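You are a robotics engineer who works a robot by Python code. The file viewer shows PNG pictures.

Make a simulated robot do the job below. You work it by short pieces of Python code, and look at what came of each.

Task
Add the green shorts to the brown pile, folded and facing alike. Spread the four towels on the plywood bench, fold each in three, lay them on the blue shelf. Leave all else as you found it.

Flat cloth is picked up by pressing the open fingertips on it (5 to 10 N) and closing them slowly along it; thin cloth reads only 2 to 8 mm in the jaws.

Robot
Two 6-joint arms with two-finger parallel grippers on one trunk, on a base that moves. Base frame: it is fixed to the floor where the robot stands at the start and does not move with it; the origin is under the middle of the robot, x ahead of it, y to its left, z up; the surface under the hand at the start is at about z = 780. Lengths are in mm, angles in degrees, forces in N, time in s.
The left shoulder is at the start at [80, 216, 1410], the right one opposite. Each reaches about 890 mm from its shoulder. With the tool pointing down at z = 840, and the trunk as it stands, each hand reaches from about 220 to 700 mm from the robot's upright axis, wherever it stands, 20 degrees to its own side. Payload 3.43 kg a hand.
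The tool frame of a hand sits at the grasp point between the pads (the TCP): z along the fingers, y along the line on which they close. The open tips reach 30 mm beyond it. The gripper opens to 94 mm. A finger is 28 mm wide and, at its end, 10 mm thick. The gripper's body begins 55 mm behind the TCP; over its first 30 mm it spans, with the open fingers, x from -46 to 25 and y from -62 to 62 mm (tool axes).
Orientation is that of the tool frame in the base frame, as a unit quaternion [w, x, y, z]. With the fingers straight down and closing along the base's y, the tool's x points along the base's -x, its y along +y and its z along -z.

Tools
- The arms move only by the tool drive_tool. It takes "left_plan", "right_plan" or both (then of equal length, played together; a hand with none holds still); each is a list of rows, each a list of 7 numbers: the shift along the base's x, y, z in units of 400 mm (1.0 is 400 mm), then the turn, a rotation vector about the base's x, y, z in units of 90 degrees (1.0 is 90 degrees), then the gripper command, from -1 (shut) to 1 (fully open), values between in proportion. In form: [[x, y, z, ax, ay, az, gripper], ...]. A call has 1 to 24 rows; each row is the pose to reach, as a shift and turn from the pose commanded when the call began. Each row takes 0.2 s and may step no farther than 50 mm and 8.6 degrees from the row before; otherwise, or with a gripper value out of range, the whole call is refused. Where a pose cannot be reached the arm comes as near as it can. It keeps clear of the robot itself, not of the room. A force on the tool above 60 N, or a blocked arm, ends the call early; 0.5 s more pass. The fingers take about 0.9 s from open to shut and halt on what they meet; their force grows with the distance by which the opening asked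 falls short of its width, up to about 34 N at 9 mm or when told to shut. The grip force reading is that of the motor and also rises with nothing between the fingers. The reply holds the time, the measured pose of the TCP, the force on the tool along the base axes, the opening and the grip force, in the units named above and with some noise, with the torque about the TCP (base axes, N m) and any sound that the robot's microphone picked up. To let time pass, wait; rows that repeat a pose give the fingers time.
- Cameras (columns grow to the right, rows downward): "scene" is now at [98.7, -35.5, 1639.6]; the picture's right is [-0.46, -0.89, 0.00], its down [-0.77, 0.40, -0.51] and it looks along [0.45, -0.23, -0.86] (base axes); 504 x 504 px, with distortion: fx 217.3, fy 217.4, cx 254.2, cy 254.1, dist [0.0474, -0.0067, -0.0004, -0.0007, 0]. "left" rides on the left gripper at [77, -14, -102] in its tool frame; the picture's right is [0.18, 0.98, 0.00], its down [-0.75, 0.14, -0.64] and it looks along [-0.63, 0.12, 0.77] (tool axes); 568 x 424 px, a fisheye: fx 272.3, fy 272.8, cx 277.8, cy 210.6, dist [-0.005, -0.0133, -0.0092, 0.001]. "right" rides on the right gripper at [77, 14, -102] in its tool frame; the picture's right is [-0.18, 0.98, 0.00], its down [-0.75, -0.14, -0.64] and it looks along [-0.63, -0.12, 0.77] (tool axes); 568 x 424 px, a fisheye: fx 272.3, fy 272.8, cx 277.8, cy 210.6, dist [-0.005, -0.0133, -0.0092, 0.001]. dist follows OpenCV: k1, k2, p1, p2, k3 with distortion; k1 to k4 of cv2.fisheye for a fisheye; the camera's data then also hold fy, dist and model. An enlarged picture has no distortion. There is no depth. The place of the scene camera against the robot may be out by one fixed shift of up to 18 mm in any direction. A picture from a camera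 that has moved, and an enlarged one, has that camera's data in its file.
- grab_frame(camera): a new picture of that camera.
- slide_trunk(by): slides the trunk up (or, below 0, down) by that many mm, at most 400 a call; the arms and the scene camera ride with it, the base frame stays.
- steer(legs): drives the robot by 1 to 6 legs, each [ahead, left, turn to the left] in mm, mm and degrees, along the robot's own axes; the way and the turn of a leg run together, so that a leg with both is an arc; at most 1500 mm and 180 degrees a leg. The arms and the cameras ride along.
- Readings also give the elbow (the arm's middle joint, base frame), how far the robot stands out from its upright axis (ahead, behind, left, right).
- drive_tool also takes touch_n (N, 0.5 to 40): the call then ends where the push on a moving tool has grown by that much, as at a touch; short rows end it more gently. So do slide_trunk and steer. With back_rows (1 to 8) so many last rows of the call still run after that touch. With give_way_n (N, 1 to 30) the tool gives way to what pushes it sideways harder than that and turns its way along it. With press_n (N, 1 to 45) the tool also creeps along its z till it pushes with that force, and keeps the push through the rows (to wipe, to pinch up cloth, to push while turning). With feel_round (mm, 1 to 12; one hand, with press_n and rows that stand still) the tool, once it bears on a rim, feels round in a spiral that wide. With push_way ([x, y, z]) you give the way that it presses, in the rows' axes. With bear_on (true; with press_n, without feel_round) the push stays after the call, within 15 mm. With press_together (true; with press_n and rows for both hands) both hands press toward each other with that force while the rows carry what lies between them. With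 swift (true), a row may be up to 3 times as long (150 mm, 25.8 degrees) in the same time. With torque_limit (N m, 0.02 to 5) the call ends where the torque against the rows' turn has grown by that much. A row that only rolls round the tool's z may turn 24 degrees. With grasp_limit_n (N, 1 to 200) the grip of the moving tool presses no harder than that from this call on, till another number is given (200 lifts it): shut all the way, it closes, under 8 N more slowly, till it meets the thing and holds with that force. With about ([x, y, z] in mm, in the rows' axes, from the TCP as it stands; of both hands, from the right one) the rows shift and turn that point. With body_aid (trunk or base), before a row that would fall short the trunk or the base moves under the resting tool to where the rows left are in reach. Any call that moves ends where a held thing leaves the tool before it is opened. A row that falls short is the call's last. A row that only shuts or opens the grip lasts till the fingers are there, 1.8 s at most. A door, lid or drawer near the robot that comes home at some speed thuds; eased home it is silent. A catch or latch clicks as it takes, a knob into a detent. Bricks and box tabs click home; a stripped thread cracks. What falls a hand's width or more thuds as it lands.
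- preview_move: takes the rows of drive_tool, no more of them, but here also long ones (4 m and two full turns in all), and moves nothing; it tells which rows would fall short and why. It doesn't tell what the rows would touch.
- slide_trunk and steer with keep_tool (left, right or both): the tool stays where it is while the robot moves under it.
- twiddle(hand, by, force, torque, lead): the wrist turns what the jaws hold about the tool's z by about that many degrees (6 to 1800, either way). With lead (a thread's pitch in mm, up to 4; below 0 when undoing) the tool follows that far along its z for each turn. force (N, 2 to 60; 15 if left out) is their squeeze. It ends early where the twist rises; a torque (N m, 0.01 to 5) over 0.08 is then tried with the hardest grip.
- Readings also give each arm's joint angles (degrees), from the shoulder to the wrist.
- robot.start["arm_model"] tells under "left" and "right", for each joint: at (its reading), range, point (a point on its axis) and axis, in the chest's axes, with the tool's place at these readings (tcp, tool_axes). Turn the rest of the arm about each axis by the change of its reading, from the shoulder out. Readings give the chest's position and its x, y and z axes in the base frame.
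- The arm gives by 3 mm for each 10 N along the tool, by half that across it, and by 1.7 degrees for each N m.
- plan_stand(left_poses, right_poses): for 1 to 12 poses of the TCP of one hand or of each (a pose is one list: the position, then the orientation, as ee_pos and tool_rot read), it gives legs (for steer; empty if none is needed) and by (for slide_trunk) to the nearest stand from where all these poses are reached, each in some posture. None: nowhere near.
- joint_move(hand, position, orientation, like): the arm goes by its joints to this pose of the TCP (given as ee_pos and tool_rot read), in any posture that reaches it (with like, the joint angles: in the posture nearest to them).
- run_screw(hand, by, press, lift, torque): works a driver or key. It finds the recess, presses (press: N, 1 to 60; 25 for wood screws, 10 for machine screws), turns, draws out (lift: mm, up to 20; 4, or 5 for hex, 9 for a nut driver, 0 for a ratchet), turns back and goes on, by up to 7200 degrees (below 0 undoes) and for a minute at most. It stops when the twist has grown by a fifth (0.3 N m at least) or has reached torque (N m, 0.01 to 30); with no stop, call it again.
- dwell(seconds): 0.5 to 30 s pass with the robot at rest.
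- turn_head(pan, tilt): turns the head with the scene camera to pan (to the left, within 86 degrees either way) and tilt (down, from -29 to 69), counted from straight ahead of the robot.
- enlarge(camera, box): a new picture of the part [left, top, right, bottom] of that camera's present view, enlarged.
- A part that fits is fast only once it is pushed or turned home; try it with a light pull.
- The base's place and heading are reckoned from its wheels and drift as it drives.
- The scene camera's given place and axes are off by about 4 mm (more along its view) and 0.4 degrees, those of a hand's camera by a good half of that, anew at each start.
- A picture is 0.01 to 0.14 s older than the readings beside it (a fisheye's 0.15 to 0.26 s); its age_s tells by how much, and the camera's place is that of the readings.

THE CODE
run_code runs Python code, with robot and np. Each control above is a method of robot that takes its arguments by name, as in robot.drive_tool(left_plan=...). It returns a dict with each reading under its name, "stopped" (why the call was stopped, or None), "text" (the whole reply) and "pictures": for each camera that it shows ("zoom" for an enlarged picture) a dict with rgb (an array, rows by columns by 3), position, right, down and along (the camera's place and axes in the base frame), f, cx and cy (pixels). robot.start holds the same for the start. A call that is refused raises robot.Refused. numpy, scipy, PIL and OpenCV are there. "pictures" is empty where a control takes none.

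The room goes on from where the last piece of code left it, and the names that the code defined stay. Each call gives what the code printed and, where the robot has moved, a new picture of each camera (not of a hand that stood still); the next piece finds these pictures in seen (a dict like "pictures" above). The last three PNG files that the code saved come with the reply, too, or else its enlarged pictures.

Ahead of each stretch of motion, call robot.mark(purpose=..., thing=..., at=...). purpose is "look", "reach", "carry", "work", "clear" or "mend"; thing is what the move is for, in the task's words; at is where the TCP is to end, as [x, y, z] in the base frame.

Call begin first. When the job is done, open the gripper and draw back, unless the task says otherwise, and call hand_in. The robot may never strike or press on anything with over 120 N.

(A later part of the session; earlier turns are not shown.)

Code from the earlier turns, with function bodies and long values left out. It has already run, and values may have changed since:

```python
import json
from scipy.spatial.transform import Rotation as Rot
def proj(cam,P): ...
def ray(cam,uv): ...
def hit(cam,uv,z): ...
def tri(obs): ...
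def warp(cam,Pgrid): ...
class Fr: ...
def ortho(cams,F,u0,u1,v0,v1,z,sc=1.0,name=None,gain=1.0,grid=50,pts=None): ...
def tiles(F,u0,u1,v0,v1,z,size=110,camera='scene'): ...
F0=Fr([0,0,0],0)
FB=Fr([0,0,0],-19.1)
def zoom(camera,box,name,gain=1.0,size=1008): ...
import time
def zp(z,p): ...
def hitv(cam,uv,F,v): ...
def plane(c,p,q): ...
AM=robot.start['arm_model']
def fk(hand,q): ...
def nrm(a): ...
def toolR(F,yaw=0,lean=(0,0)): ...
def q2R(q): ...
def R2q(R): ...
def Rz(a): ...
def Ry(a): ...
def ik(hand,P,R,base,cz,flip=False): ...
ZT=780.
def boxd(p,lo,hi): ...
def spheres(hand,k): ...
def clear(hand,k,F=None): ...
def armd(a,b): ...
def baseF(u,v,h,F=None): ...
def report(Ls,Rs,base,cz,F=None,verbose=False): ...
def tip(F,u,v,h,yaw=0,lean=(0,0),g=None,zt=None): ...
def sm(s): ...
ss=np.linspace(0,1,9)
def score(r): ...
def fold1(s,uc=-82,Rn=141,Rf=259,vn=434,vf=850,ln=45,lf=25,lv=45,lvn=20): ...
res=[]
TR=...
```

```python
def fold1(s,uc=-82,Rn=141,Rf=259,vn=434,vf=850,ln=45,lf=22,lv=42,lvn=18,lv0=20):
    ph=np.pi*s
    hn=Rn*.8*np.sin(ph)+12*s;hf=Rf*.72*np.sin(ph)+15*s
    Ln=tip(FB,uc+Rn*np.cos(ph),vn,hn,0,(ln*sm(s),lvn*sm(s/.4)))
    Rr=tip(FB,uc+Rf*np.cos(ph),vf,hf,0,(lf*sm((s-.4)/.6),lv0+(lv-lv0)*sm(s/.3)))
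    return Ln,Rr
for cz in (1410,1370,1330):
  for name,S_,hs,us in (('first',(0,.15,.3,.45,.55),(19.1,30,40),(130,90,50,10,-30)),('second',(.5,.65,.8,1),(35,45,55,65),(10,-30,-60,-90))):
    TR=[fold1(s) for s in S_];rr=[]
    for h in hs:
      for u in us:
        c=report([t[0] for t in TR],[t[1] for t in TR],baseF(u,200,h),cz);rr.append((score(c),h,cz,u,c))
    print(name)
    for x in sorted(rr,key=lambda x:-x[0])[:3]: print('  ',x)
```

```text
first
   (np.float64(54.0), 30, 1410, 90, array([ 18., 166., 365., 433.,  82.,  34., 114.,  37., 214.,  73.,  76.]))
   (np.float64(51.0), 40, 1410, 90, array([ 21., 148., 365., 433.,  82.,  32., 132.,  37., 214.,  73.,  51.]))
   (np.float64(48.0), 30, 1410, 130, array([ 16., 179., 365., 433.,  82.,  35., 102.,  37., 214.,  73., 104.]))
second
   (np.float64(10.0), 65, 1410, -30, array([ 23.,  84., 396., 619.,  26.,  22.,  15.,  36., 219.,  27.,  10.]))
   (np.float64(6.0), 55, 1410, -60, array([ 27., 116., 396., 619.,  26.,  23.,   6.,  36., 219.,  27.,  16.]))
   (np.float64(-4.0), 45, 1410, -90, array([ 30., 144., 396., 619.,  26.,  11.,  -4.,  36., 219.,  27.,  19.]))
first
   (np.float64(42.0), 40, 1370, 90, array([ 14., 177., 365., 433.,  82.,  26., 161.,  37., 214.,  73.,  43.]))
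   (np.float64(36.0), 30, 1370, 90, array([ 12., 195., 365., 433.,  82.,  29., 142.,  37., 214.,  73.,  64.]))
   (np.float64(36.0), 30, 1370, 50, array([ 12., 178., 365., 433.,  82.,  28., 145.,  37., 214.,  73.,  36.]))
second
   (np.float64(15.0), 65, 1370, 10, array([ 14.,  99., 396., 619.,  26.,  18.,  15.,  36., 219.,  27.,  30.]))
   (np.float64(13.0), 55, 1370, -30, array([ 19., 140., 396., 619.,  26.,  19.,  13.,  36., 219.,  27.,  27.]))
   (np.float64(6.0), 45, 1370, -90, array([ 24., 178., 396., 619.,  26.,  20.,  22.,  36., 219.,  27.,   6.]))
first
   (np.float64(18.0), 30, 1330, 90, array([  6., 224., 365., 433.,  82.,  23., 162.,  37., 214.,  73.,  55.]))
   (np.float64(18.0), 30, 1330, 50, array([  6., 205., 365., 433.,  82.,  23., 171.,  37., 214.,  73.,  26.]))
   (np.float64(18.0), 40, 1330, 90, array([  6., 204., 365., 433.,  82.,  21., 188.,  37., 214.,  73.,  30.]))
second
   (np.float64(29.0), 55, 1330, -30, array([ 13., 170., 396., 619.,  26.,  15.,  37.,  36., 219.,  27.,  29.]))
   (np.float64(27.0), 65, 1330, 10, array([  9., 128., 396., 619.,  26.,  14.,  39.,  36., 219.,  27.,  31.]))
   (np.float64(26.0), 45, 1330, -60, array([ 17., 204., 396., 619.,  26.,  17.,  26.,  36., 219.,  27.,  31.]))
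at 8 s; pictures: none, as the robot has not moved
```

```python
cur=dict(robot.start)
G={'left':94.,'right':94.}
def upd(r):
    for k,v in r.items():
        if k not in('pictures',): cur[k]=v
    if r.get('stopped'): print('STOPPED:',r['stopped'])
    return r
def pose(h): return np.array(cur[h+'_ee_pos'],float),q2R(cur[h+'_tool_rot'])
def base():
    c=cur['chest position'];a=cur['chest axes'][0];return (c[0],c[1],np.degrees(np.arctan2(a[1],a[0]))),c[2]
def status(F=None):
    F=F or FB;b,cz=base()
    print('t',cur['time'],'base',F.l(np.array([b[0],b[1],cz])).round(),'h',round(b[2]-F.ang,1))
    for h in('left','right'):
        P,R=pose(h);z=R[:,2]
        print(h,'tip',F.l(P+30*z).round(1),'lean',np.degrees(np.arctan2([z@F.u,z@F.v],-z[2])).round(),'w',cur[h+'_width'],'gf',cur[h+'_finger_force'],'F',cur[h+'_wrist_force'],'q',np.round(cur[h+'_joint angles']).astype(int).tolist())
def leg(frm,to):
    th=np.radians((to[2]-frm[2]+180)%360-180);d=(Rz(frm[2]).T@np.array([to[0]-frm[0],to[1]-frm[1],0]))[:2]
    if abs(th)>1e-4:
        a=np.sin(th)/th;b=(1-np.cos(th))/th;d=np.linalg.solve([[a,-b],[b,a]],d)
    return [float(d[0]),float(d[1]),float(np.degrees(th))]
def drive(*targets,**kw):
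    b,_=base();legs=[]
    for t in targets: legs.append(leg(b,t));b=t
    return upd(robot.steer(legs=legs,**kw))
def blend(a,b,t):
    R=Rot.from_rotvec(Rot.from_matrix(b[1]@a[1].T).as_rotvec()*t).as_matrix()@a[1]
    return (a[0]+(b[0]-a[0])*t,R,a[2]+(b[2]-a[2])*t)
def resample(W,step=40,rstep=7.5,n=None,smooth=True,ease=True):
    "W: {hand:[poses]} equal length; starts from the present pose. Gives dense rows on a rounded path"
    hs=list(W);D={}
    for h in hs:
        P,R=pose(h);L=[(P,R,G[h])]
        for w in W[h]: L.append((np.array(w[0],float),w[1],L[-1][2] if w[2] is None else w[2]))
        if smooth:
            for _ in range(2):
                M=[L[0]]
                for i in range(len(L)-1):
                    if i>0: M.append(blend(L[i],L[i+1],.25))
                    if i<len(L)-2: M.append(blend(L[i],L[i+1],.75))
                L=M+[L[-1]]
        D[h]=L
    m=len(D[hs[0]]);c=[0]
    for i in range(m-1):
        c.append(c[-1]+max(1e-3,*[max(np.linalg.norm(D[h][i+1][0]-D[h][i][0])/step,np.degrees(Rot.from_matrix(D[h][i+1][1]@D[h][i][1].T).magnitude())/rstep) for h in hs]))
    c=np.array(c)
    if n is None: n=int(np.ceil(c[-1]+(1 if ease else 0)))
    w=np.ones(n)
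    if ease and n>2: w[0]=w[-1]=.5
    ts=np.cumsum(w)/w.sum()*c[-1];out={h:[] for h in hs}
    for t in ts:
        i=min(np.searchsorted(c,t-1e-9)-1,m-2);i=max(i,0);f=(t-c[i])/(c[i+1]-c[i])
        for h in hs: out[h].append(blend(D[h][i],D[h][i+1],min(f,1)))
    return out
def torows(T,ref):
    return [[*((p-ref[0])/400),*(np.degrees(Rot.from_matrix(R@ref[1].T).as_rotvec())/90),float(np.clip(2*g/94-1,-1,1))] for p,R,g in T]
def play(D,**kw):
    hs=list(D);n=len(D[hs[0]]);k=int(np.ceil(n/24));cuts=np.linspace(0,n,k+1).round().astype(int);r=None
    ref={h:pose(h) for h in hs}
    for a,b in zip(cuts[:-1],cuts[1:]):
        r=upd(robot.drive_tool(**{h+'_plan':[[float(x) for x in row] for row in torows(D[h][a:b],ref[h])] for h in hs},**kw))
        for h in hs: G[h]=D[h][b-1][2];ref[h]=D[h][b-1][:2]
        if r.get('stopped'): break
    for h in hs:
        e=np.linalg.norm(pose(h)[0]-D[h][-1][0])
        if e>5 and not kw: print('OFF',h,round(e))
    return r
def chk(D,F=None,verbose=False,b=None,cz=None):
    b0,cz0=base();b=b or b0;cz=cz or cz0;n=len(next(iter(D.values())))
    T={h:D.get(h,[pose(h)]*n) for h in('left','right')}
    r=report(T['left'],T['right'],b,cz,F,verbose);print('rows',n,'L',r[:5],'R',r[5:10],'arms',r[10]);return r
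def prev(D):
    hs=list(D);n=len(D[hs[0]]);idx=np.unique(np.linspace(0,n-1,min(n,24)).round().astype(int))
    r=robot.preview_move(**{h+'_plan':[[float(x) for x in row] for row in torows([D[h][i] for i in idx],pose(h))] for h in hs});print(r['text'])
def mark(p,thing,P): robot.mark(purpose=p,thing=thing,at=[float(x) for x in P])
mark('reach','green shorts',FB.w(197,850,812))
drive(baseF(95,200,45));status()
upd(robot.slide_trunk(by=-80,keep_tool='both'));status()
upd(robot.turn_head(pan=-38,tilt=58))
```

```text
t 10.2 base [  92.  198. 1410.] h 45.0
left tip [-277.8  470.8  926.6] lean [0. 0.] w 94.1 gf 0.0 F [-2.7, -2.7, 0.4] q [-22, 10, 0, 105, 0, -115, 22]
right tip [ 45.2 683.5 861. ] lean [-0. -0.] w 94.1 gf 0.1 F [0.7, -1.8, 0.9] q [18, -6, 0, 112, 0, -106, -18]
t 10.9 base [  92.  196. 1410.] h 45.0
left tip [-278.6  469.7  925.7] lean [0. 0.] w 94.1 gf 0.1 F [-0.9, -3.1, 1.6] q [-21, 10, 0, 105, 0, -115, 22]
right tip [ 45.1 682.4 861.6] lean [ 0. -0.] w 94.1 gf 0.2 F [0.3, -2.1, -1.5] q [18, -6, 0, 112, 0, -106, -18]
at 12 s; pictures: scene, right, left
```

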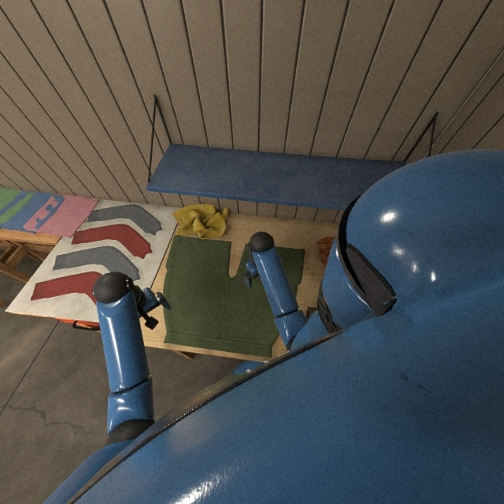

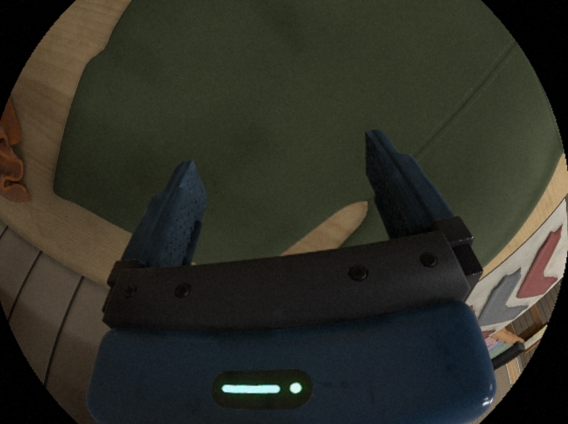

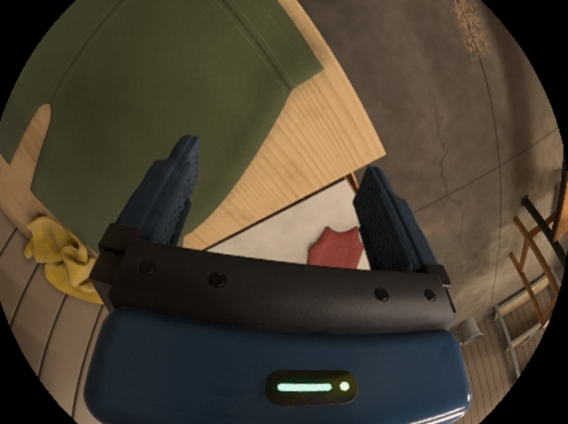

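```python
T=tiles(FB,-420,300,380,950,780)
ortho(T,FB,-450,350,350,980,780,1.2,'a.png',gain=1.5);
ortho([seen['right']],FB,-450,350,350,980,781,1.2,'b.png',gain=1.7);
ortho([seen['left']],FB,-450,350,350,980,781,1.2,'c.png',gain=1.5);
print(cur['trunk travel left (down, up)'],cur['stands out'])
```

```text
[-740.0, 100.0] [510.0, 390.0, 340.0, 380.0]
at 12 s; pictures: a.png, b.png, c.png
```

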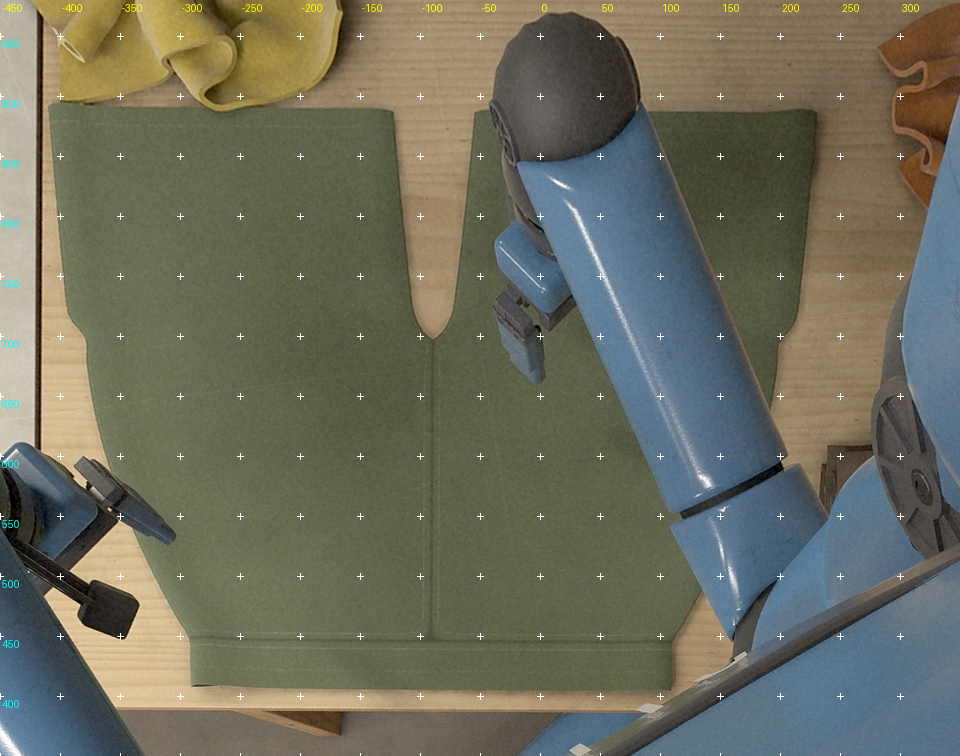

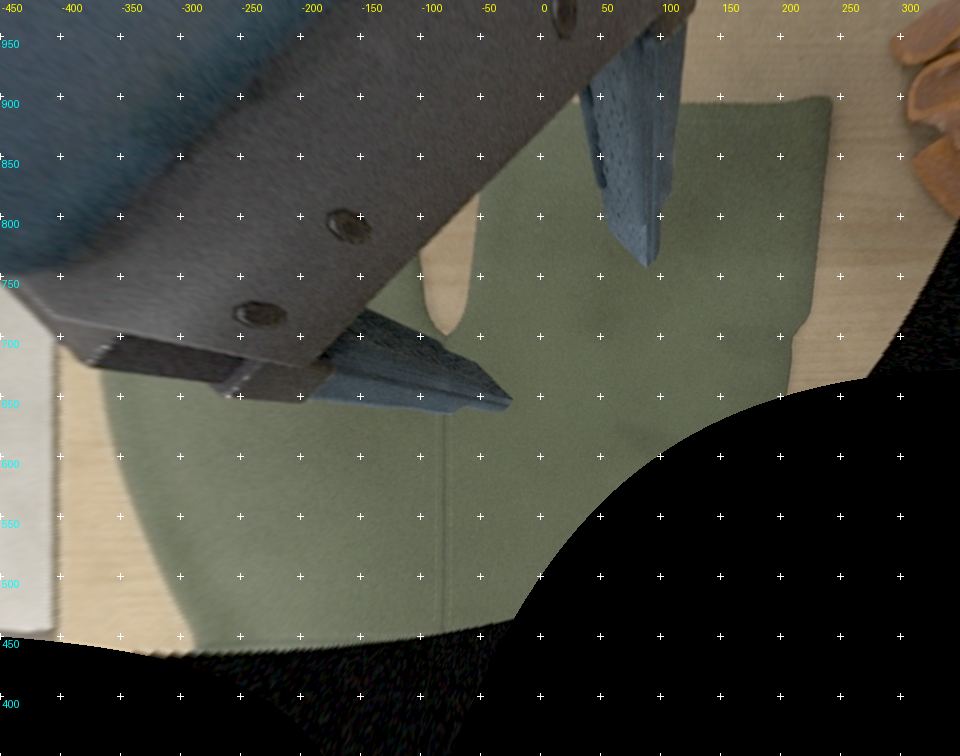

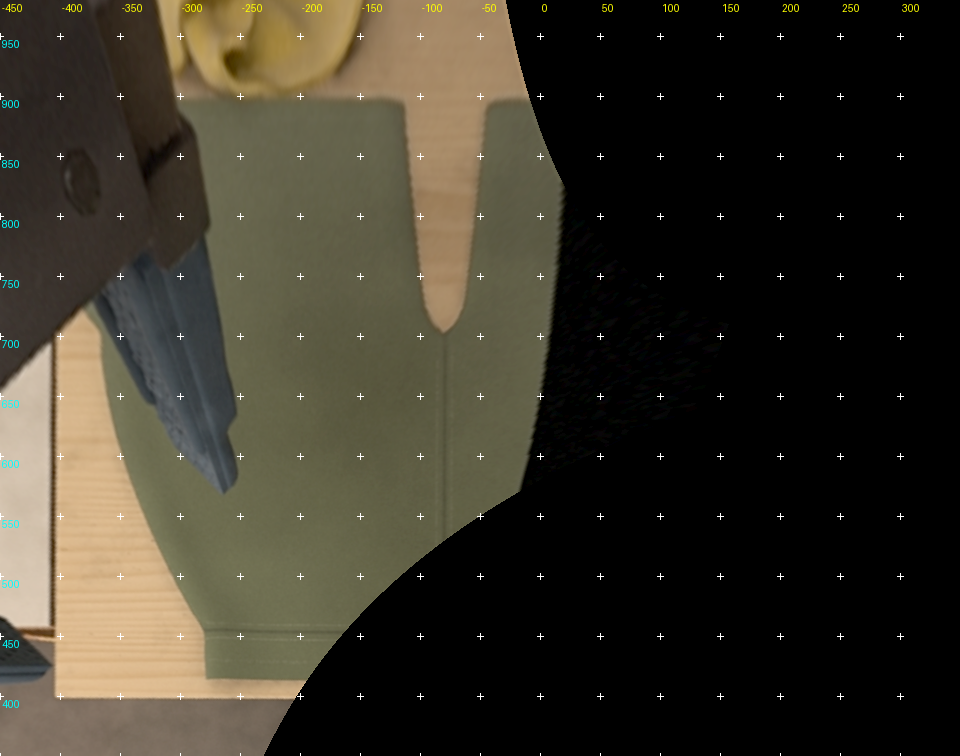

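```python
SOFF=np.array([-1,-9,2.])
def fixs(c):
    c=dict(c);b,_=base();c['position']=c['position']+Rz(b[2])@SOFF;return c
def stiles(F,u0,u1,v0,v1,z,size=110): return [fixs(c) for c in tiles(F,u0,u1,v0,v1,z,size)]
D=resample({'left':[tip(FB,0,440,70,0,(0,0),50),tip(FB,83,436,20,0,(0,0),50)],
            'right':[tip(FB,170,810,55,0,(0,20),54),tip(FB,200,850,25,0,(0,20),54)]})
chk(D);prev(D)
mark('reach','green shorts',D['right'][-1][0])
play(D);status()
r=upd(robot.slide_trunk(by=-70,keep_tool='both'));status()
```

```text
rows 11 L [  0. 142. 296. 409. 102.] R [ 11. 154.  67. 214.  98.] arms 12.0
left hand would fall short: row 8, 9, 10, 11 (row 8: the arm would meet the robot's body; short by 25.0 mm and 3.0 degrees; no clear posture reaches the last pose from here; it does with the base -200.0 mm ahead and 0.0 to the left; with body_aid the robot looks for a place from which the rows are in reach)
OFF left 121
OFF right 57
t 14.1 base [  92.  195. 1410.] h 45.0
left tip [-25.5 444.  853.7] lean [-0.  0.] w 53.0 gf 0.0 F [0.4, -0.7, 1.3] q [-60, 0, 0, 104, 0, -104, 21]
right tip [167.6 809.6 830.7] lean [-0. 19.] w 56.8 gf 0.1 F [0.1, 0.5, 0.4] q [42, -4, 0, 102, -1, -79, 0]
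t 15.1 base [  92.  195. 1383.] h 45.0
left tip [-25.2 443.6 854.3] lean [-0.  0.] w 53.0 gf 0.1 F [0.3, -0.4, 1.0] q [-60, 1, 0, 108, 0, -109, 21]
right tip [167.7 809.7 831.5] lean [-0. 19.] w 56.8 gf 0.1 F [2.0, -1.8, -0.6] q [42, -4, 0, 107, -1, -84, 0]
at 15 s; pictures: scene, right, left
```

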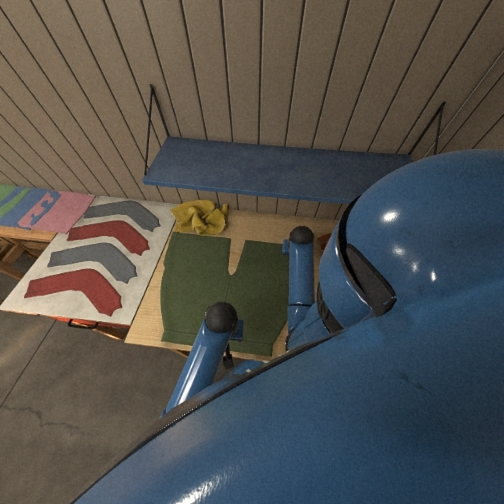

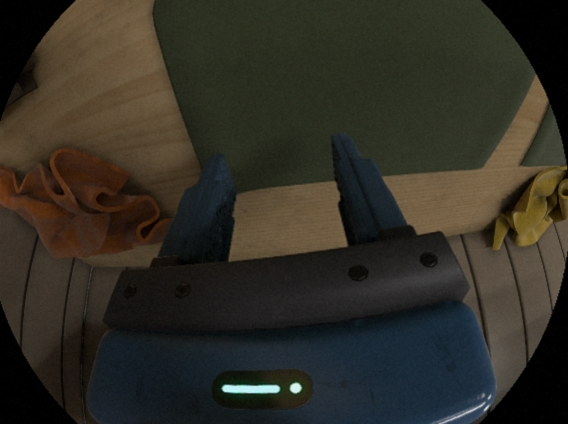

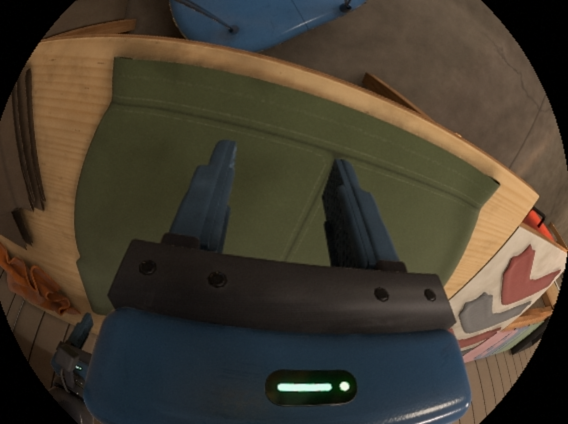

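```python
print(r['text'][:400])
def tohere(p,b,cz):
    b0,cz0=base();Rr=Rz(b0[2]-b[2])
    return (Rr@(p[0]-np.array([b[0],b[1],cz]))+np.array([b0[0],b0[1],cz0]),Rr@p[1],p[2] if p[2] is not None else 50)
def pv(D,b=None,cz=None):
    b0,cz0=base();b=b or b0;cz=cz or cz0
    r=robot.preview_move(**{h+'_plan':[[float(x) for x in row] for row in torows([tohere(p,b,cz) for p in D[h]],pose(h))] for h in D});return r['text']
t0=time.time()
b,cz=base()
def rob(x,y,z): return np.array([b[0],b[1],0])+Rz(b[2])@np.array([x,y,0])+[0,0,z]
FR=Fr([b[0],b[1],0],b[2])
print(pv({'left':[(rob(300,0,812),toolR(FR),50)]}),time.time()-t0)
for (x,y) in [(240,0),(200,0),(160,0),(240,-100),(240,-160),(280,-160),(320,-160),(320,-240),(360,-240),(200,100),(160,200)]:
    for yaw in (-45,45):
        p=(rob(x,y,812),toolR(FR,yaw),50);k=ik('left',p[0],p[1],b,cz)
        print(x,y,yaw,k['q'].round(),pv({'left':[p]})[:130])
```

```text
time: 15.1
left_ee_pos: [427.3, -121.3, 884.3]
left_tool_rot: [0.002, 0.115, 0.993, 0.0]
left_wrist_force: [0.3, -0.4, 1.0]
left_ft_torque: [0.17, -0.02, 0.03]
left_width: 53.0
left_finger_force: 0.1
left_joint angles: [-59.9, 1.0, 0.0, 107.9, 0.0, -108.7, 20.8]
left_elbow: [167.0, 54.0, 1022.0]
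left hand out of reach, approached as far as the arm can: row 1
right_ee_pos: [701.0, -420.4, 859.9]
ri
every row is in reach 0.08567285537719727
240 0 -45 [-53. -14.   0. 110.  -0. -96.   8.] every row is in reach
240 0 45 [-53. -14.   0. 110.  -0. -96.  98.] every row is in reach
200 0 -45 [-61. -17.   0. 112.   0. -95.  16.] left hand would fall short: row 1 (row 1: the arm would meet the robot's body; short by 109.0 mm and 5.0 degrees; another posture 
200 0 45 [-61. -17.   0. 112.   0. -95. 106.] left hand would fall short: row 1 (row 1: the arm would meet the robot's body; short by 112.0 mm and 72.0 degrees; another posture
160 0 -45 [-70. -20.   0. 114.  -0. -94.  25.] left hand would fall short: row 1 (row 1: the arm would meet the robot's body; short by 151.0 mm and 5.0 degrees; no clear posture
160 0 45 [-70. -20.   0. 114.  -0. -94. 115.] left hand would fall short: row 1 (row 1: the arm would meet the robot's body; short by 151.0 mm and 83.0 degrees; no clear postur
240 -100 -45 [-63.  -0.   0.  96.  -0. -96.  18.] left hand would fall short: row 1 (row 1: the arm would meet the robot's body; short by 73.0 mm and 6.0 degrees; no clear posture 
240 -100 45 [-63.  -0.   0.  96.  -0. -96. 108.] left hand would fall short: row 1 (row 1: the arm would meet the robot's body; short by 73.0 mm and 82.0 degrees; no clear posture
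240 -160 -45 [-67.   8.   0.  86.  -0. -94.  22.] left hand would fall short: row 1 (row 1: the arm would meet the robot's body; short by 99.0 mm and 6.0 degrees; no clear posture 
240 -160 45 [-67.   8.   0.  86.  -0. -94. 112.] left hand would fall short: row 1 (row 1: the arm would meet the robot's body; short by 99.0 mm and 83.0 degrees; no clear posture
280 -160 -45 [-62.  11.   0.  82.  -0. -93.  17.] left hand would fall short: row 1 (row 1: the arm would meet the robot's body; short by 100.0 mm and 6.0 degrees; no clear posture
280 -160 45 [-62.  11.   0.  82.  -0. -93. 107.] left hand would fall short: row 1 (row 1: the arm would meet the robot's body; short by 100.0 mm and 83.0 degrees; no clear postur
320 -160 -45 [-57.  15.   0.  78.  -0. -92.  12.] left hand would fall short: row 1 (row 1: the arm would meet the robot's body; short by 116.0 mm and 6.0 degrees; no clear posture
320 -160 45 [-57.  15.   0.  78.  -0. -92. 102.] left hand would fall short: row 1 (row 1: the arm would meet the robot's body; short by 115.0 mm and 84.0 degrees; no clear postur
320 -240 -45 [-62.  28.   0.  58.   0. -85.  17.] left hand would fall short: row 1 (row 1: the arm would meet the robot's body; short by 175.0 mm and 5.0 degrees; no clear posture
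320 -240 45 [-62.  28.   0.  58.  -0. -85. 107.] left hand would fall short: row 1 (row 1: the arm would meet the robot's body; short by 174.0 mm and 84.0 degrees; no clear postur
360 -240 -45 [-58.  32.   0.  50.  -0. -82.  13.] left hand would fall short: row 1 (row 1: the arm would meet the robot's body; short by 193.0 mm and 5.0 degrees; no clear posture
360 -240 45 [-58.  32.   0.  50.  -0. -82. 103.] left hand would fall short: row 1 (row 1: the arm would meet the robot's body; short by 192.0 mm and 84.0 degrees; no clear postur
200 100 -45 [-44. -30.   0. 121.  -0. -90.  -1.] every row is in reach
200 100 45 [-44. -30.   0. 121.  -0. -90.  89.] every row is in reach
160 200 -45 [-11. -44.   0. 126.   0. -82. -34.] every row is in reach
160 200 45 [-11. -44.   0. 126.  -0. -82.  56.] left hand would fall short: row 1 (row 1: the arm would meet the robot's body; short by 93.0 mm and 25.0 degrees; another posture
at 15 s; pictures: scene
```

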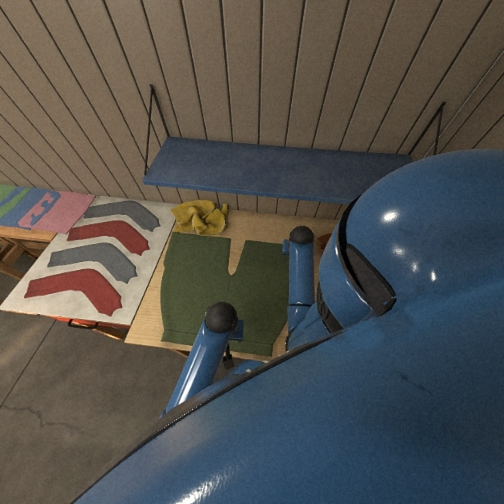

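```python
def fkw(h,q):
    b,cz=base();P,R,_=fk(h,q);return (np.array([b[0],b[1],cz])+Rz(b[2])@P,Rz(b[2])@R,50)
for q2,q4 in [(-25,115),(-10,105),(0,100),(15,85),(30,70),(45,55),(60,45)]:
    ok=None
    for y in range(-36,-80,-3):
        t=pv({'left':[fkw('left',[-30,q2,0,q4,0,-90,0]),fkw('left',[y,q2,0,q4,0,-90,0])]})
        if not t.startswith('every'): break
        ok=y
    print(q2,q4,ok,t[:100])
```

```text
-25 115 -63 left hand would fall short: row 2 (row 2: the arm would meet the robot's body; short by 14.0 mm and 
-10 105 -60 left hand would fall short: row 2 (row 2: the arm would meet the robot's body; short by 4.0 mm and 1
0 100 -60 left hand would fall short: row 2 (row 2: the arm would meet the robot's body; short by 21.0 mm and 
15 85 None left hand would fall short: row 1 (row 1: the arm would meet the robot's body; short by 242.0 mm and
30 70 None left hand would fall short: row 1, 2 (row 1: the arm would meet the robot's body; short by 313.0 mm 
45 55 None left hand would fall short: row 1, 2 (row 1: the arm would meet the robot's body; short by 381.0 mm 
60 45 None left hand would fall short: row 1, 2 (row 1: the arm would meet the robot's body; short by 473.0 mm
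at 15 s; pictures: scene
```

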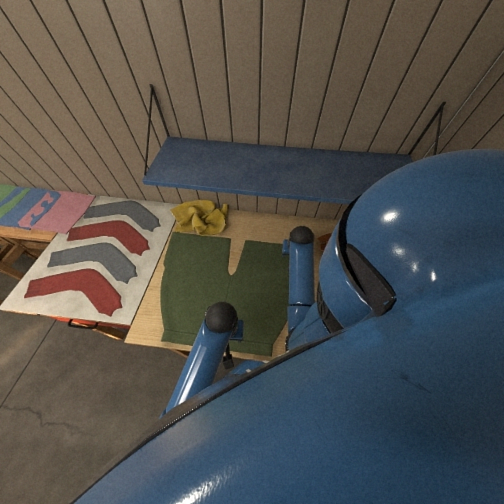

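```python
for q2,q4 in [(0,100),(8,92),(15,85),(30,70),(45,55),(60,45)]:
    ok=None
    for y in range(-21,-80,-3):
        t=pv({'left':[fkw('left',[-45,-5,0,105,0,-100,20]),fkw('left',[-15,0,0,100,0,-90,0]),fkw('left',[-15,q2,0,q4,0,-90,0]),fkw('left',[y,q2,0,q4,0,-90,0])]})
        if not t.startswith('every'): break
        ok=y
    print(q2,q4,ok,t[:100])
```

```text
0 100 -60 left hand would fall short: row 4 (row 4: the arm would meet the robot's body; short by 23.0 mm and 
8 92 -57 left hand would fall short: row 4 (row 4: the arm would meet the robot's body; short by 26.0 mm and 
15 85 -57 left hand would fall short: row 4 (row 4: the arm would meet the robot's body; short by 28.0 mm and 
30 70 -57 left hand would fall short: row 4 (row 4: the arm would meet the robot's body; short by 32.0 mm and 
45 55 -54 left hand would fall short: row 4 (row 4: the arm would meet the robot's body; short by 11.0 mm and 
60 45 -54 left hand would fall short: row 4 (row 4: the arm would meet the robot's body; short by 40.0 mm and
at 15 s; pictures: scene
```

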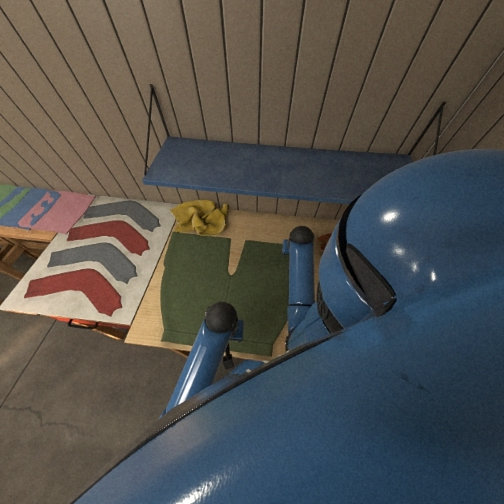

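```python
AM=json.loads(json.dumps(AM))
for h in AM: AM[h]['range'][0][0]=-56.
def fold1(s,uc=-80,Rn=141,Rf=257,vn=436,vf=850,ln=45,lf=22,lv=42,lvn=18,lv0=20):
    ph=np.pi*s
    hn=Rn*.8*np.sin(ph)+12*s;hf=Rf*.72*np.sin(ph)+15*s
    Ln=tip(FB,uc+Rn*np.cos(ph),vn,hn,0,(ln*sm(s),lvn*sm(s/.4)))
    Rr=tip(FB,uc+Rf*np.cos(ph),vf,hf,0,(lf*sm((s-.4)/.6),lv0+(lv-lv0)*sm(s/.3)))
    return Ln,Rr
SS=[-1,.15,.3,.45,.6,.75,.9,1]
TR=[(tip(FB,85,436,0),tip(FB,202,850,0,0,(0,20)))]+[fold1(s) for s in SS[1:]]
tab={}
for cz in (1383,1330,1280):
  for h in (0,12,24,36,48):
    for v in (160,200):
      for u in (170,130,90,50,10,-30,-60,-90,-120,-150,-180):
        b=baseF(u,v,h);tab[(cz,h,v,u)]=np.array([score(report([t[0]],[t[1]],b,cz)) for t in TR])
for i in range(1,8):
    a=sorted(tab,key=lambda k:-tab[k][:i+1].min())[:2];c=sorted(tab,key=lambda k:-tab[k][i:].min())[:2]
    print(SS[i],[(k,tab[k][:i+1].min()) for k in a],[(k,tab[k][i:].min()) for k in c])
```

```text
0.15 [((1383, 12, 160, 170), np.float64(42.0)), ((1383, 0, 200, 170), np.float64(36.0))] [((1280, 12, 160, -120), np.float64(-48.0)), ((1280, 48, 200, 90), np.float64(-51.0))]
0.3 [((1383, 12, 160, 170), np.float64(39.0)), ((1383, 12, 200, 170), np.float64(27.0))] [((1280, 48, 160, 50), np.float64(-36.0)), ((1330, 48, 200, 50), np.float64(-45.0))]
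0.45 [((1383, 12, 160, 170), np.float64(36.0)), ((1383, 12, 200, 170), np.float64(27.0))] [((1280, 48, 160, 10), np.float64(-9.0)), ((1330, 48, 200, 10), np.float64(-12.0))]
0.6 [((1383, 12, 200, 130), np.float64(6.0)), ((1383, 24, 200, 170), np.float64(6.0))] [((1280, 48, 160, -30), np.float64(24.0)), ((1280, 48, 200, -30), np.float64(24.0))]
0.75 [((1330, 0, 160, -60), np.float64(-15.0)), ((1280, 0, 160, -60), np.float64(-18.0))] [((1330, 48, 200, -90), np.float64(42.0)), ((1280, 48, 200, -90), np.float64(42.0))]
0.9 [((1330, 0, 160, -150), np.float64(-41.0)), ((1280, 12, 160, -60), np.float64(-42.0))] [((1280, 36, 200, -120), np.float64(62.0)), ((1330, 36, 200, -150), np.float64(59.0))]
1 [((1280, 0, 200, -120), np.float64(-53.0)), ((1330, 0, 200, -150), np.float64(-57.0))] [((1280, 36, 200, -120), np.float64(67.0)), ((1280, 48, 160, -90), np.float64(63.0))]
at 15 s; pictures: none, as the robot has not moved
```

```python
from scipy.optimize import differential_evolution
def lerp(a,b,t): return tuple(np.array(a,float)*(1-t)+np.array(b,float)*t)
def foldp(x,t,part,uc=-80,Rn=141,Rf=257,vn=436,vf=850):
    sn,sf,a1,a2,a3,a4,e1,e2,e3,e4=x
    if part==0: s1=sn*t;s2=sf*t;l=lerp((0,0,0,20),(a1,a2,a3,a4),t);l=list(l);l[3]=20+(a4-20)*sm(t/.6)
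    else: s1=sn+(1-sn)*t;s2=sf+(1-sf)*t;l=lerp((a1,a2,a3,a4),(e1,e2,e3,e4),t)
    return (tip(FB,uc+Rn*np.cos(np.pi*s1),vn,Rn*.8*np.sin(np.pi*s1)+12*s1,0,l[:2]),tip(FB,uc+Rf*np.cos(np.pi*s2),vf,Rf*.72*np.sin(np.pi*s2)+15*s2,0,l[2:]))
def sc2(r): return min(score(r),r[2]+10,r[7]+10,r[4]+20,r[9]+20)
def cost(y,verb=False):
    b1=y[0:3];b2=y[3:6];c1=c2=y[6];x=y[7:]
    items=[((tip(FB,86,436,0),tip(FB,202,850,0,0,(0,20))),b1,c1)]+[(foldp(x,t,0),b1,c1) for t in(.5,1)]+[(foldp(x,1,0),lerp(b1,b2,.5),c1)]+[(foldp(x,t,1),b2,c2) for t in(0,.5,1)]
    rs=[report([p[0]],[p[1]],baseF(*b),c) for p,b,c in items]
    if verb: print(np.array(rs))
    s=np.array([sc2(r) for r in rs]);return -s.min()-.03*s.mean()
bd=[(100,185),(150,205),(0,25),(-160,40),(150,205),(10,55),(1290,1410),(.4,.72),(.45,.65),(10,50),(0,35),(-10,25),(30,48),(42,55),(0,30),(20,35),(25,46)]
t0=time.time()
o=differential_evolution(cost,bd,popsize=5,maxiter=45,seed=1,polish=False,tol=0)
print(time.time()-t0,o.fun,o.x.round(2));cost(o.x,True)
```

```text
33.18559169769287 -25.13142857142857 [ 112.89  150.2     8.24  -45.7   202.17   53.72 1363.      0.64    0.5    37.53   33.59   -2.06   45.83   43.14    8.3    22.12   42.27]
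[[  8. 218. 363. 406.  82.  49.  49.  89. 191.  73.  96.]
 [ 10. 361. 397. 536. 155.  38. 133.  81. 191. 155. 144.]
 [  9. 304. 428. 523. 125.  21.  66.  44. 191. 208. 221.]
 [ 22. 304. 428. 631. 125.  36. 213.  44. 220. 184. 185.]
 [ 11. 280. 428. 631. 125.  17. 328.  44. 220. 165. 111.]
 [ 23. 222. 416. 622.  91.  29. 187.  74. 219. 157. 106.]
 [ 17. 145. 409. 604.  34.  38.  27. 171. 219.  27. 114.]]
at 15 s; pictures: none, as the robot has not moved
```

```python
XF=[.64,.5,37,30,0,45,46,10,24,42]
cost(np.array([120,155,8,-50,202,54,1368]+XF),True)
def go(W,F=None,run=True,**kw):
    rk={k:kw.pop(k) for k in('step','rstep','n','smooth','ease') if k in kw}
    D=resample(W,**rk);r=chk(D,F)
    n=len(next(iter(D.values())));idx=np.unique(np.linspace(0,n-1,min(n,24)).round().astype(int))
    t=pv({h:[D[h][i] for i in idx] for h in D})
    if not t.startswith('every'): raise RuntimeError(t)
    if run: return play(D,**kw)
    return D
mark('reach','green shorts',FB.w(202,850,812))
r=drive(baseF(120,155,8),keep_tool='both');status()
r=upd(robot.slide_trunk(by=-15,keep_tool='both'));status()
G['left']=cur['left_width'];G['right']=cur['right_width']
go({'left':[tip(FB,60,436,45,0,(0,0),50),tip(FB,83,436,18,0,(0,0),50)],
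    'right':[tip(FB,190,838,40,0,(0,20),54),tip(FB,200,850,22,0,(0,20),54)]});status()
upd(robot.turn_head(pan=0,tilt=58));
```

```text
[[  9. 221. 363. 406.  82.  50.  48.  89. 184.  73. 102.]
 [ 11. 359. 394. 536. 156.  37. 128.  80. 184. 156. 146.]
 [  6. 301. 421. 524. 129.  20.  59.  44. 184. 210. 220.]
 [ 22. 302. 421. 630. 129.  34. 209.  44. 220. 189. 183.]
 [ 10. 275. 421. 630. 129.  17. 325.  44. 220. 170. 105.]
 [ 23. 214. 415. 620.  89.  28. 183.  72. 219. 158. 105.]
 [ 18. 136. 417. 606.  28.  38.  21. 171. 219.  26. 125.]]
t 20.9 base [ 120.  155. 1383.] h 8.8
left tip [-29.2 441.3 854.1] lean [0. 0.] w 53.0 gf 0.1 F [-0.4, -1.0, -0.4] q [-26, -16, 0, 124, 0, -108, 24]
right tip [159.1 810.  831.4] lean [-1. 19.] w 56.8 gf 0.1 F [0.1, -0.9, 0.0] q [-10, 23, 0, 72, -6, -77, 16]
t 21.8 base [ 120.  155. 1368.] h 8.8
left tip [-29.4 441.8 854.4] lean [0. 0.] w 53.0 gf 0.0 F [-1.6, -1.1, -0.2] q [-26, -15, 0, 126, 0, -111, 24]
right tip [159.  810.  831.4] lean [-1. 19.] w 56.8 gf 0.0 F [2.8, -0.9, 0.1] q [-10, 23, 0, 75, -6, -80, 15]
rows 5 L [  5. 233. 347. 409. 100.] R [ 36.  62.  64. 185.  95.] arms 99.0
t 23.3 base [ 120.  155. 1368.] h 8.8
left tip [ 83.2 435.3 797.8] lean [-0.  0.] w 49.9 gf 0.1 F [-1.4, 0.0, 0.2] q [-48, -9, 0, 110, 0, -102, 39]
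right tip [200.6 850.2 801.9] lean [-0. 20.] w 53.8 gf 0.0 F [-2.5, -0.4, -1.3] q [-5, 27, 0, 62, -4, -70, 14]
at 25 s; pictures: scene, right, left
```

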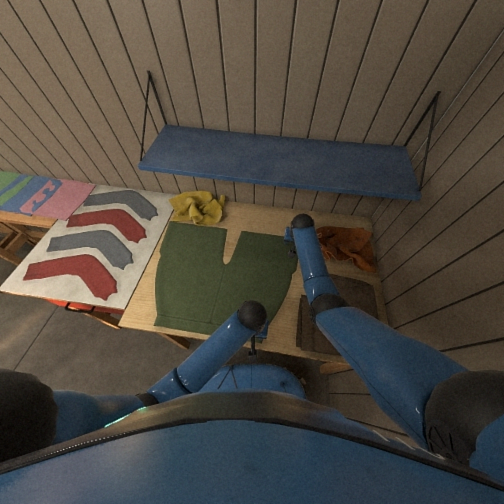

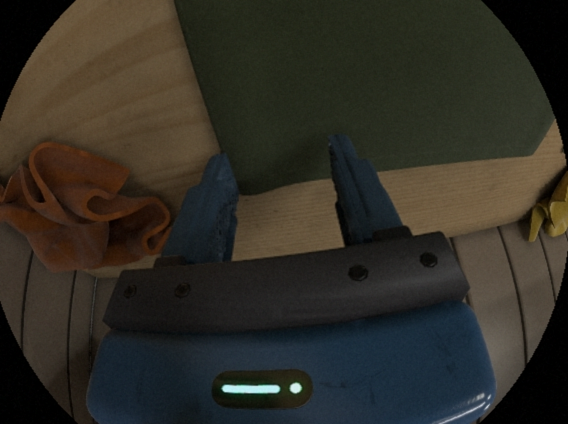

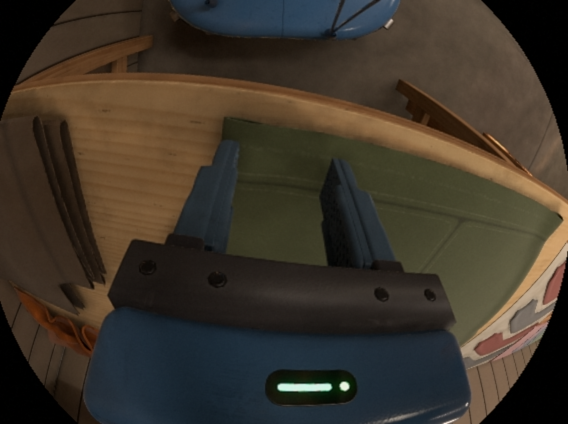

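```python
def hview(h,F,u0,u1,v0,v1,z,name,sc=3,gain=1.7,pts=None,grid=25):
    c=robot.grab_frame(camera=h)['pictures'][h]
    P,R=pose(h);w=cur[h+'_width'];pp=[F.l(P+30*R[:,2]+s*(w/2+t)*R[:,1]+x*R[:,0]) for s in(-1,1) for t in(0,10) for x in(-14,14)]
    ortho([c],F,u0,u1,v0,v1,z,sc,name,gain=gain,grid=grid,pts=pp+(pts or []));return c
hview('left',FB,-100,330,370,650,781,'a.png',sc=2.4)
hview('right',FB,60,360,730,950,781,'b.png');
```

```text
at 25 s; pictures: a.png, b.png
```

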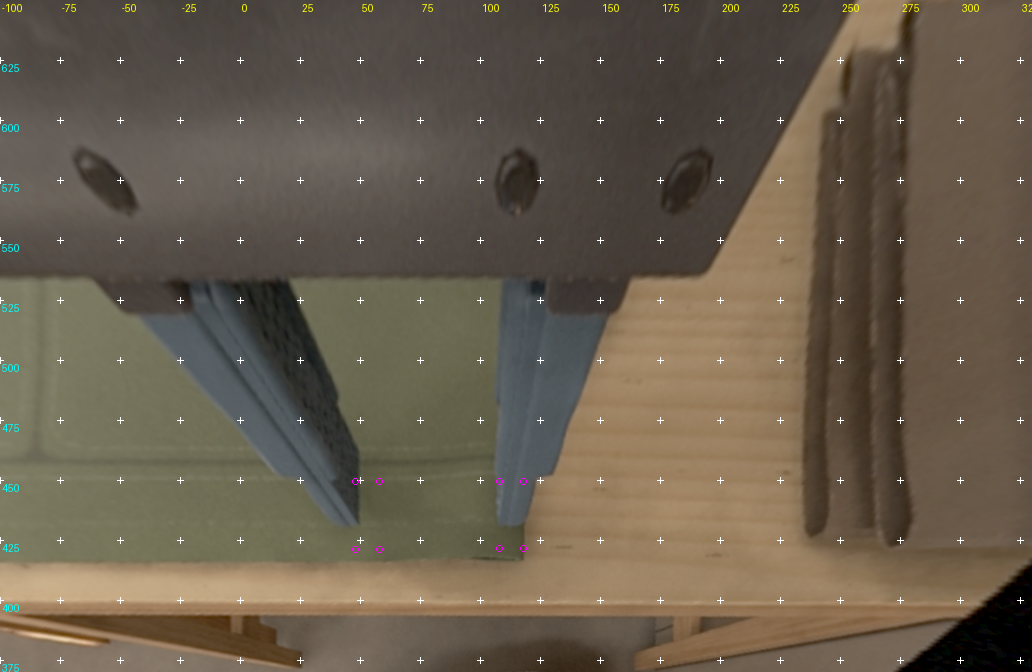

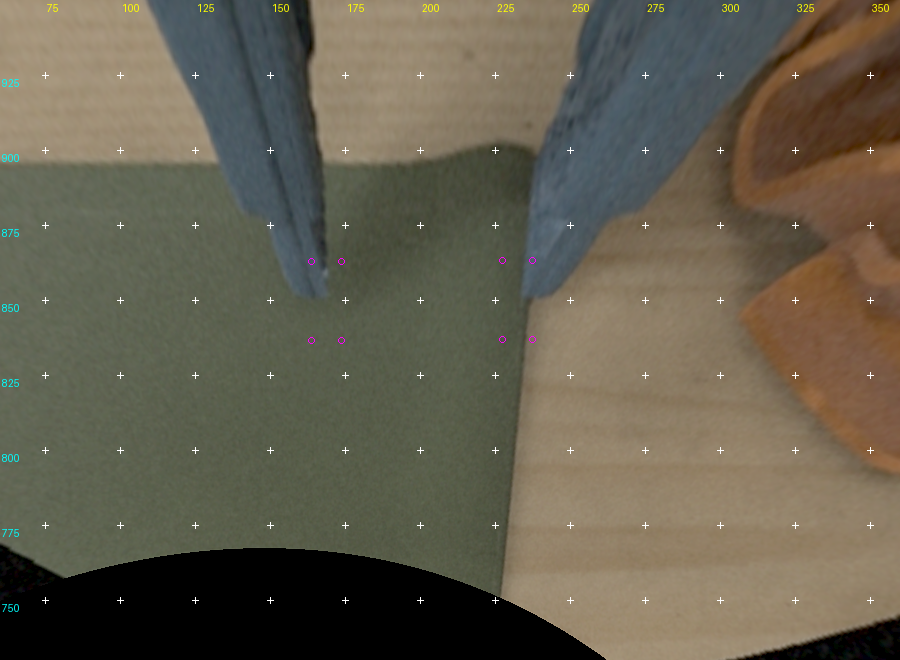

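```python
def gc(w): return float(np.clip(2*w/94-1,-1,1))
def pinch(hs,shift,n=9,force=7,pre=4,**kw):
    "shift: {hand: world vector of the TCP while closing}"
    plans={}
    for h in hs:
        w=G[h];s=np.asarray(shift.get(h,np.zeros(3)),float)
        rows=[[0,0,0,0,0,0,gc(w)] for _ in range(pre)]
        for i in range(1,n+1):
            t=i/n;rows.append([*map(float,s*t/400),0,0,0,gc(w*(1-t))])
        rows+=[list(rows[-1]) for _ in range(2)]
        plans[h+'_plan']=rows
    r=upd(robot.drive_tool(**plans,press_n=force,**kw))
    for h in hs: G[h]=0.
    return r
mark('reach','green shorts',FB.w(196,850,812))
go({'left':[tip(FB,81,438,3,0,(0,0),50)],'right':[tip(FB,196,850,8,0,(0,20),54)]},step=12);status()
r=pinch(['left','right'],{'left':-25*FB.u,'right':-27*FB.u});print(r['text']);status()
```

```text
rows 3 L [  9. 222. 360. 409.  85.] R [ 46.  53.  73. 185.  81.] arms 100.0
t 25.7 base [ 120.  154. 1368.] h 8.8
left tip [ 80.8 438.  784. ] lean [-0.  0.] w 49.9 gf 0.0 F [-0.1, -2.0, 4.8] q [-47, -9, 0, 108, 0, -99, 38]
right tip [195.7 850.1 788.4] lean [ 0. 20.] w 53.8 gf 0.1 F [-0.1, 0.1, 1.0] q [-5, 28, 0, 58, -6, -67, 16]
time: 29.0
left_ee_pos: [396.1, -198.4, 813.6]
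left_tool_rot: [0.001, 0.168, 0.986, -0.002]
left_wrist_force: [-3.3, -4.7, 7.6]
left_mean force: [-2.58, -5.22, 6.92]
left_ft_torque: [0.42, -0.57, -0.05]
left_width: 6.9
left_finger_force: 7.3
left_joint angles: [-42.9, -10.7, 0.0, 109.7, 0.1, -98.8, 33.9]
left_elbow: [206.0, 58.0, 1006.0]
right_ee_pos: [740.0, -434.8, 815.1]
right_tool_rot: [0.172, 0.164, 0.971, -0.031]
right_wrist_force: [-2.2, -2.0, 4.5]
right_mean force: [-2.84, -2.16, 5.69]
right_ft_torque: [0.02, -0.31, -0.01]
right_width: 8.6
right_finger_force: 24.1
right_joint angles: [-8.1, 30.5, 0.0, 53.9, -6.5, -65.4, 18.6]
right_elbow: [362.0, -399.0, 1075.0]
left joints allow a turn about the tool's z of: [200.0, -130.0]
right joints allow a turn about the tool's z of: [150.0, -190.0]
trunk travel left (down, up): [-700.0, 140.0]
robot x, y, heading: [105.5, -167.1, -10.3]
stands out: [700.0, 410.0, 370.0, 320.0]
chest position: [105.3, -164.3, 1368.3]
chest axes: [[0.9838, -0.1792, 0.0011], [0.1792, 0.9838, 0.0004], [-0.0011, -0.0002, 1.0]]
head pan, tilt: [0.0, 58.0]
t 29.0 base [ 121.  153. 1368.] h 8.8
left tip [ 58.  439.3 783.6] lean [0. 0.] w 6.9 gf 7.3 F [-3.3, -4.7, 7.6] q [-43, -11, 0, 110, 0, -99, 34]
right tip [168.8 851.9 786.9] lean [ 0. 20.] w 8.6 gf 24.1 F [-2.2, -2.0, 4.5] q [-8, 30, 0, 54, -6, -65, 19]
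at 29 s; pictures: scene, right, left
```

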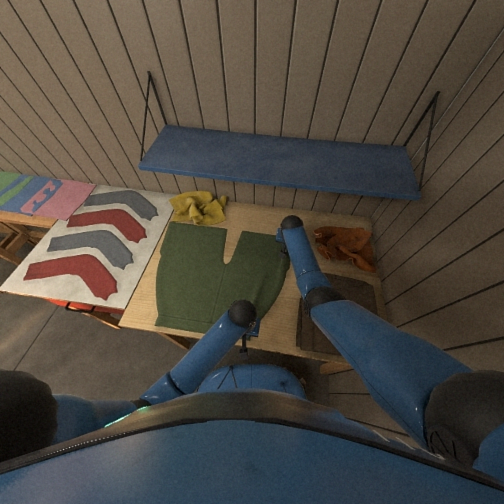

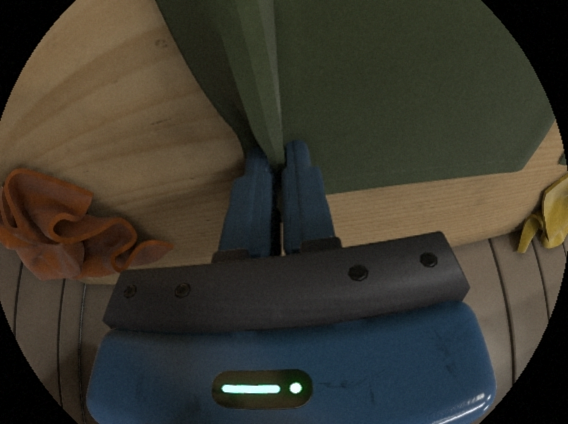

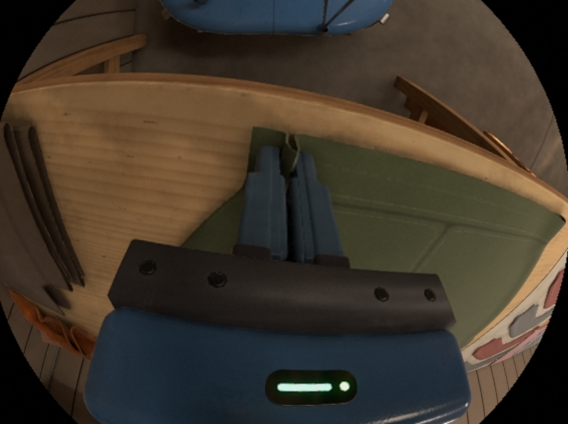

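```python
ZT=782.
fk_=dict(uc=-84,Rn=140,Rf=252,vn=438,vf=851)
W=[foldp(XF,t,0,**fk_) for t in np.linspace(.1,1,8)]
mark('work','green shorts',W[-1][1][0])
go({'left':[w[0] for w in W],'right':[w[1] for w in W]},step=24);status()
```

```text
rows 15 L [  6. 245. 364. 441.  92.] R [ 21.  52.  44. 184.  89.] arms 121.0
Traceback (most recent call last):
  File "code30", line 6, in <module>
    go({'left':[w[0] for w in W],'right':[w[1] for w in W]},step=24);status()
    ~~^^^^^^^^^^^^^^^^^^^^^^^^^^^^^^^^^^^^^^^^^^^^^^^^^^^^^^^^^^^^^^
  File "code27", line 9, in go
    if not t.startswith('every'): raise RuntimeError(t)
                                  ^^^^^^^^^^^^^^^^^^^^^
RuntimeError: left hand would fall short: row 11, 12, 13, 14, 15 (row 11: the arm would meet the robot's body; short by 13.0 mm and 2.0 degrees; no clear posture reaches the last pose from here; it does with the base -71.0 mm ahead and 71.0 to the left; it does with the tool turned by [27.0, 12.0, -2.0] degrees about the base axes; with body_aid the robot looks for a place from which the rows are in reach)
at 29 s; pictures: scene
```

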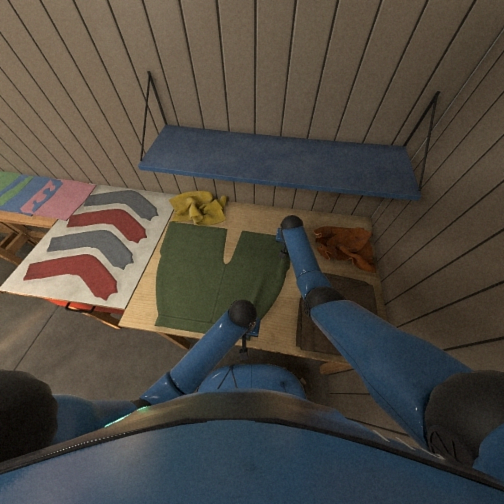

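```python
def neutral(h,b,cz):
    s=1 if h=='left' else -1
    return (np.array([b[0],b[1],cz])+Rz(b[2])@np.array([400,s*216,-500.]),Rz(b[2])@toolR(F0,0,(0,10)),50)
def pvs(P,b,cz):
    "preview poses as seen from another stand"
    t=pv({h:[neutral(h,b,cz)]+list(P[h]) for h in P},b,cz);return 'ok' if t.startswith('every') else t[:110]
b,cz=base()
for a2 in (30,20,10,0):
  for sn in (.64,.55):
    X=list(XF);X[3]=a2;X[0]=sn
    W=[foldp(X,t,0,**fk_) for t in np.linspace(.1,1,8)]
    k=ik('left',*W[-1][0][:2],b,cz)
    print(a2,sn,k['q'].round(),pv({'left':[w[0] for w in W],'right':[w[1] for w in W]})[:100])
    W2=[foldp(X,t,1,**fk_) for t in np.linspace(0,1,6)];b2=baseF(-50,202,54)
    print('    ',report([w[0] for w in W2],[w[1] for w in W2],b2,cz),pvs({'left':[w[0] for w in W2],'right':[w[1] for w in W2]},b2,cz))
```

```text
30 0.64 [  45.  -22.    0.  124.   49. -109.  -39.] left hand would fall short: row 7, 8 (row 7: the arm would meet the robot's body; short by 38.0 mm a
     [ 10. 135. 412. 604.  28.  18.  22.  44. 218.  26. 105.] ok
30 0.55 [  38.  -27.    0.  129.   49. -103.  -35.] left hand would fall short: row 7, 8 (row 7: the arm would meet the robot's body; short by 16.0 mm a
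     [  2. 135. 408. 604.  28.  18.  22.  44. 218.  26.  70.] ok
20 0.64 [  39.  -17.    0.  124.   44. -115.  -31.] left hand would fall short: row 7, 8 (row 7: the arm would meet the robot's body; short by 17.0 mm a
     [ 10. 135. 399. 604.  28.  18.  22.  44. 218.  26. 100.] ok
20 0.55 [  32.  -22.    0.  128.   44. -110.  -26.] left hand would fall short: row 8 (row 8: the arm would meet the robot's body; short by 31.0 mm and 
     [  3. 135. 396. 604.  28.  18.  22.  44. 218.  26.  66.] ok
10 0.64 [  33.  -13.    0.  122.   40. -121.  -24.] left hand would fall short: row 7, 8 (row 7: joint 5 at its end (1 is at the shoulder); short by 15.
     [ 10. 135. 379. 604.  28.  18.  22.  44. 218.  26.  94.] ok
10 0.55 [  27.  -16.    0.  126.   41. -118.  -18.] left hand would fall short: row 8 (row 8: joint 5 at its end (1 is at the shoulder); short by 16.0 m
     [  3. 135. 377. 604.  28.  18.  22.  44. 218.  26.  61.] ok
0 0.64 [  28.   -8.    0.  118.   38. -128.  -18.] left hand would fall short: row 6, 7, 8 (row 6: joint 5 at its end (1 is at the shoulder); short by 
     [  6. 135. 350. 591.  28.  18.  22.  44. 218.  26.  88.] ok
0 0.55 [  22.  -11.    0.  122.   39. -125.  -11.] left hand would fall short: row 7, 8 (row 7: joint 5 at its end (1 is at the shoulder); short by 34.
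     [  3. 135. 349. 591.  28.  18.  22.  44. 218.  26.  56.] ok
at 29 s; pictures: scene
```

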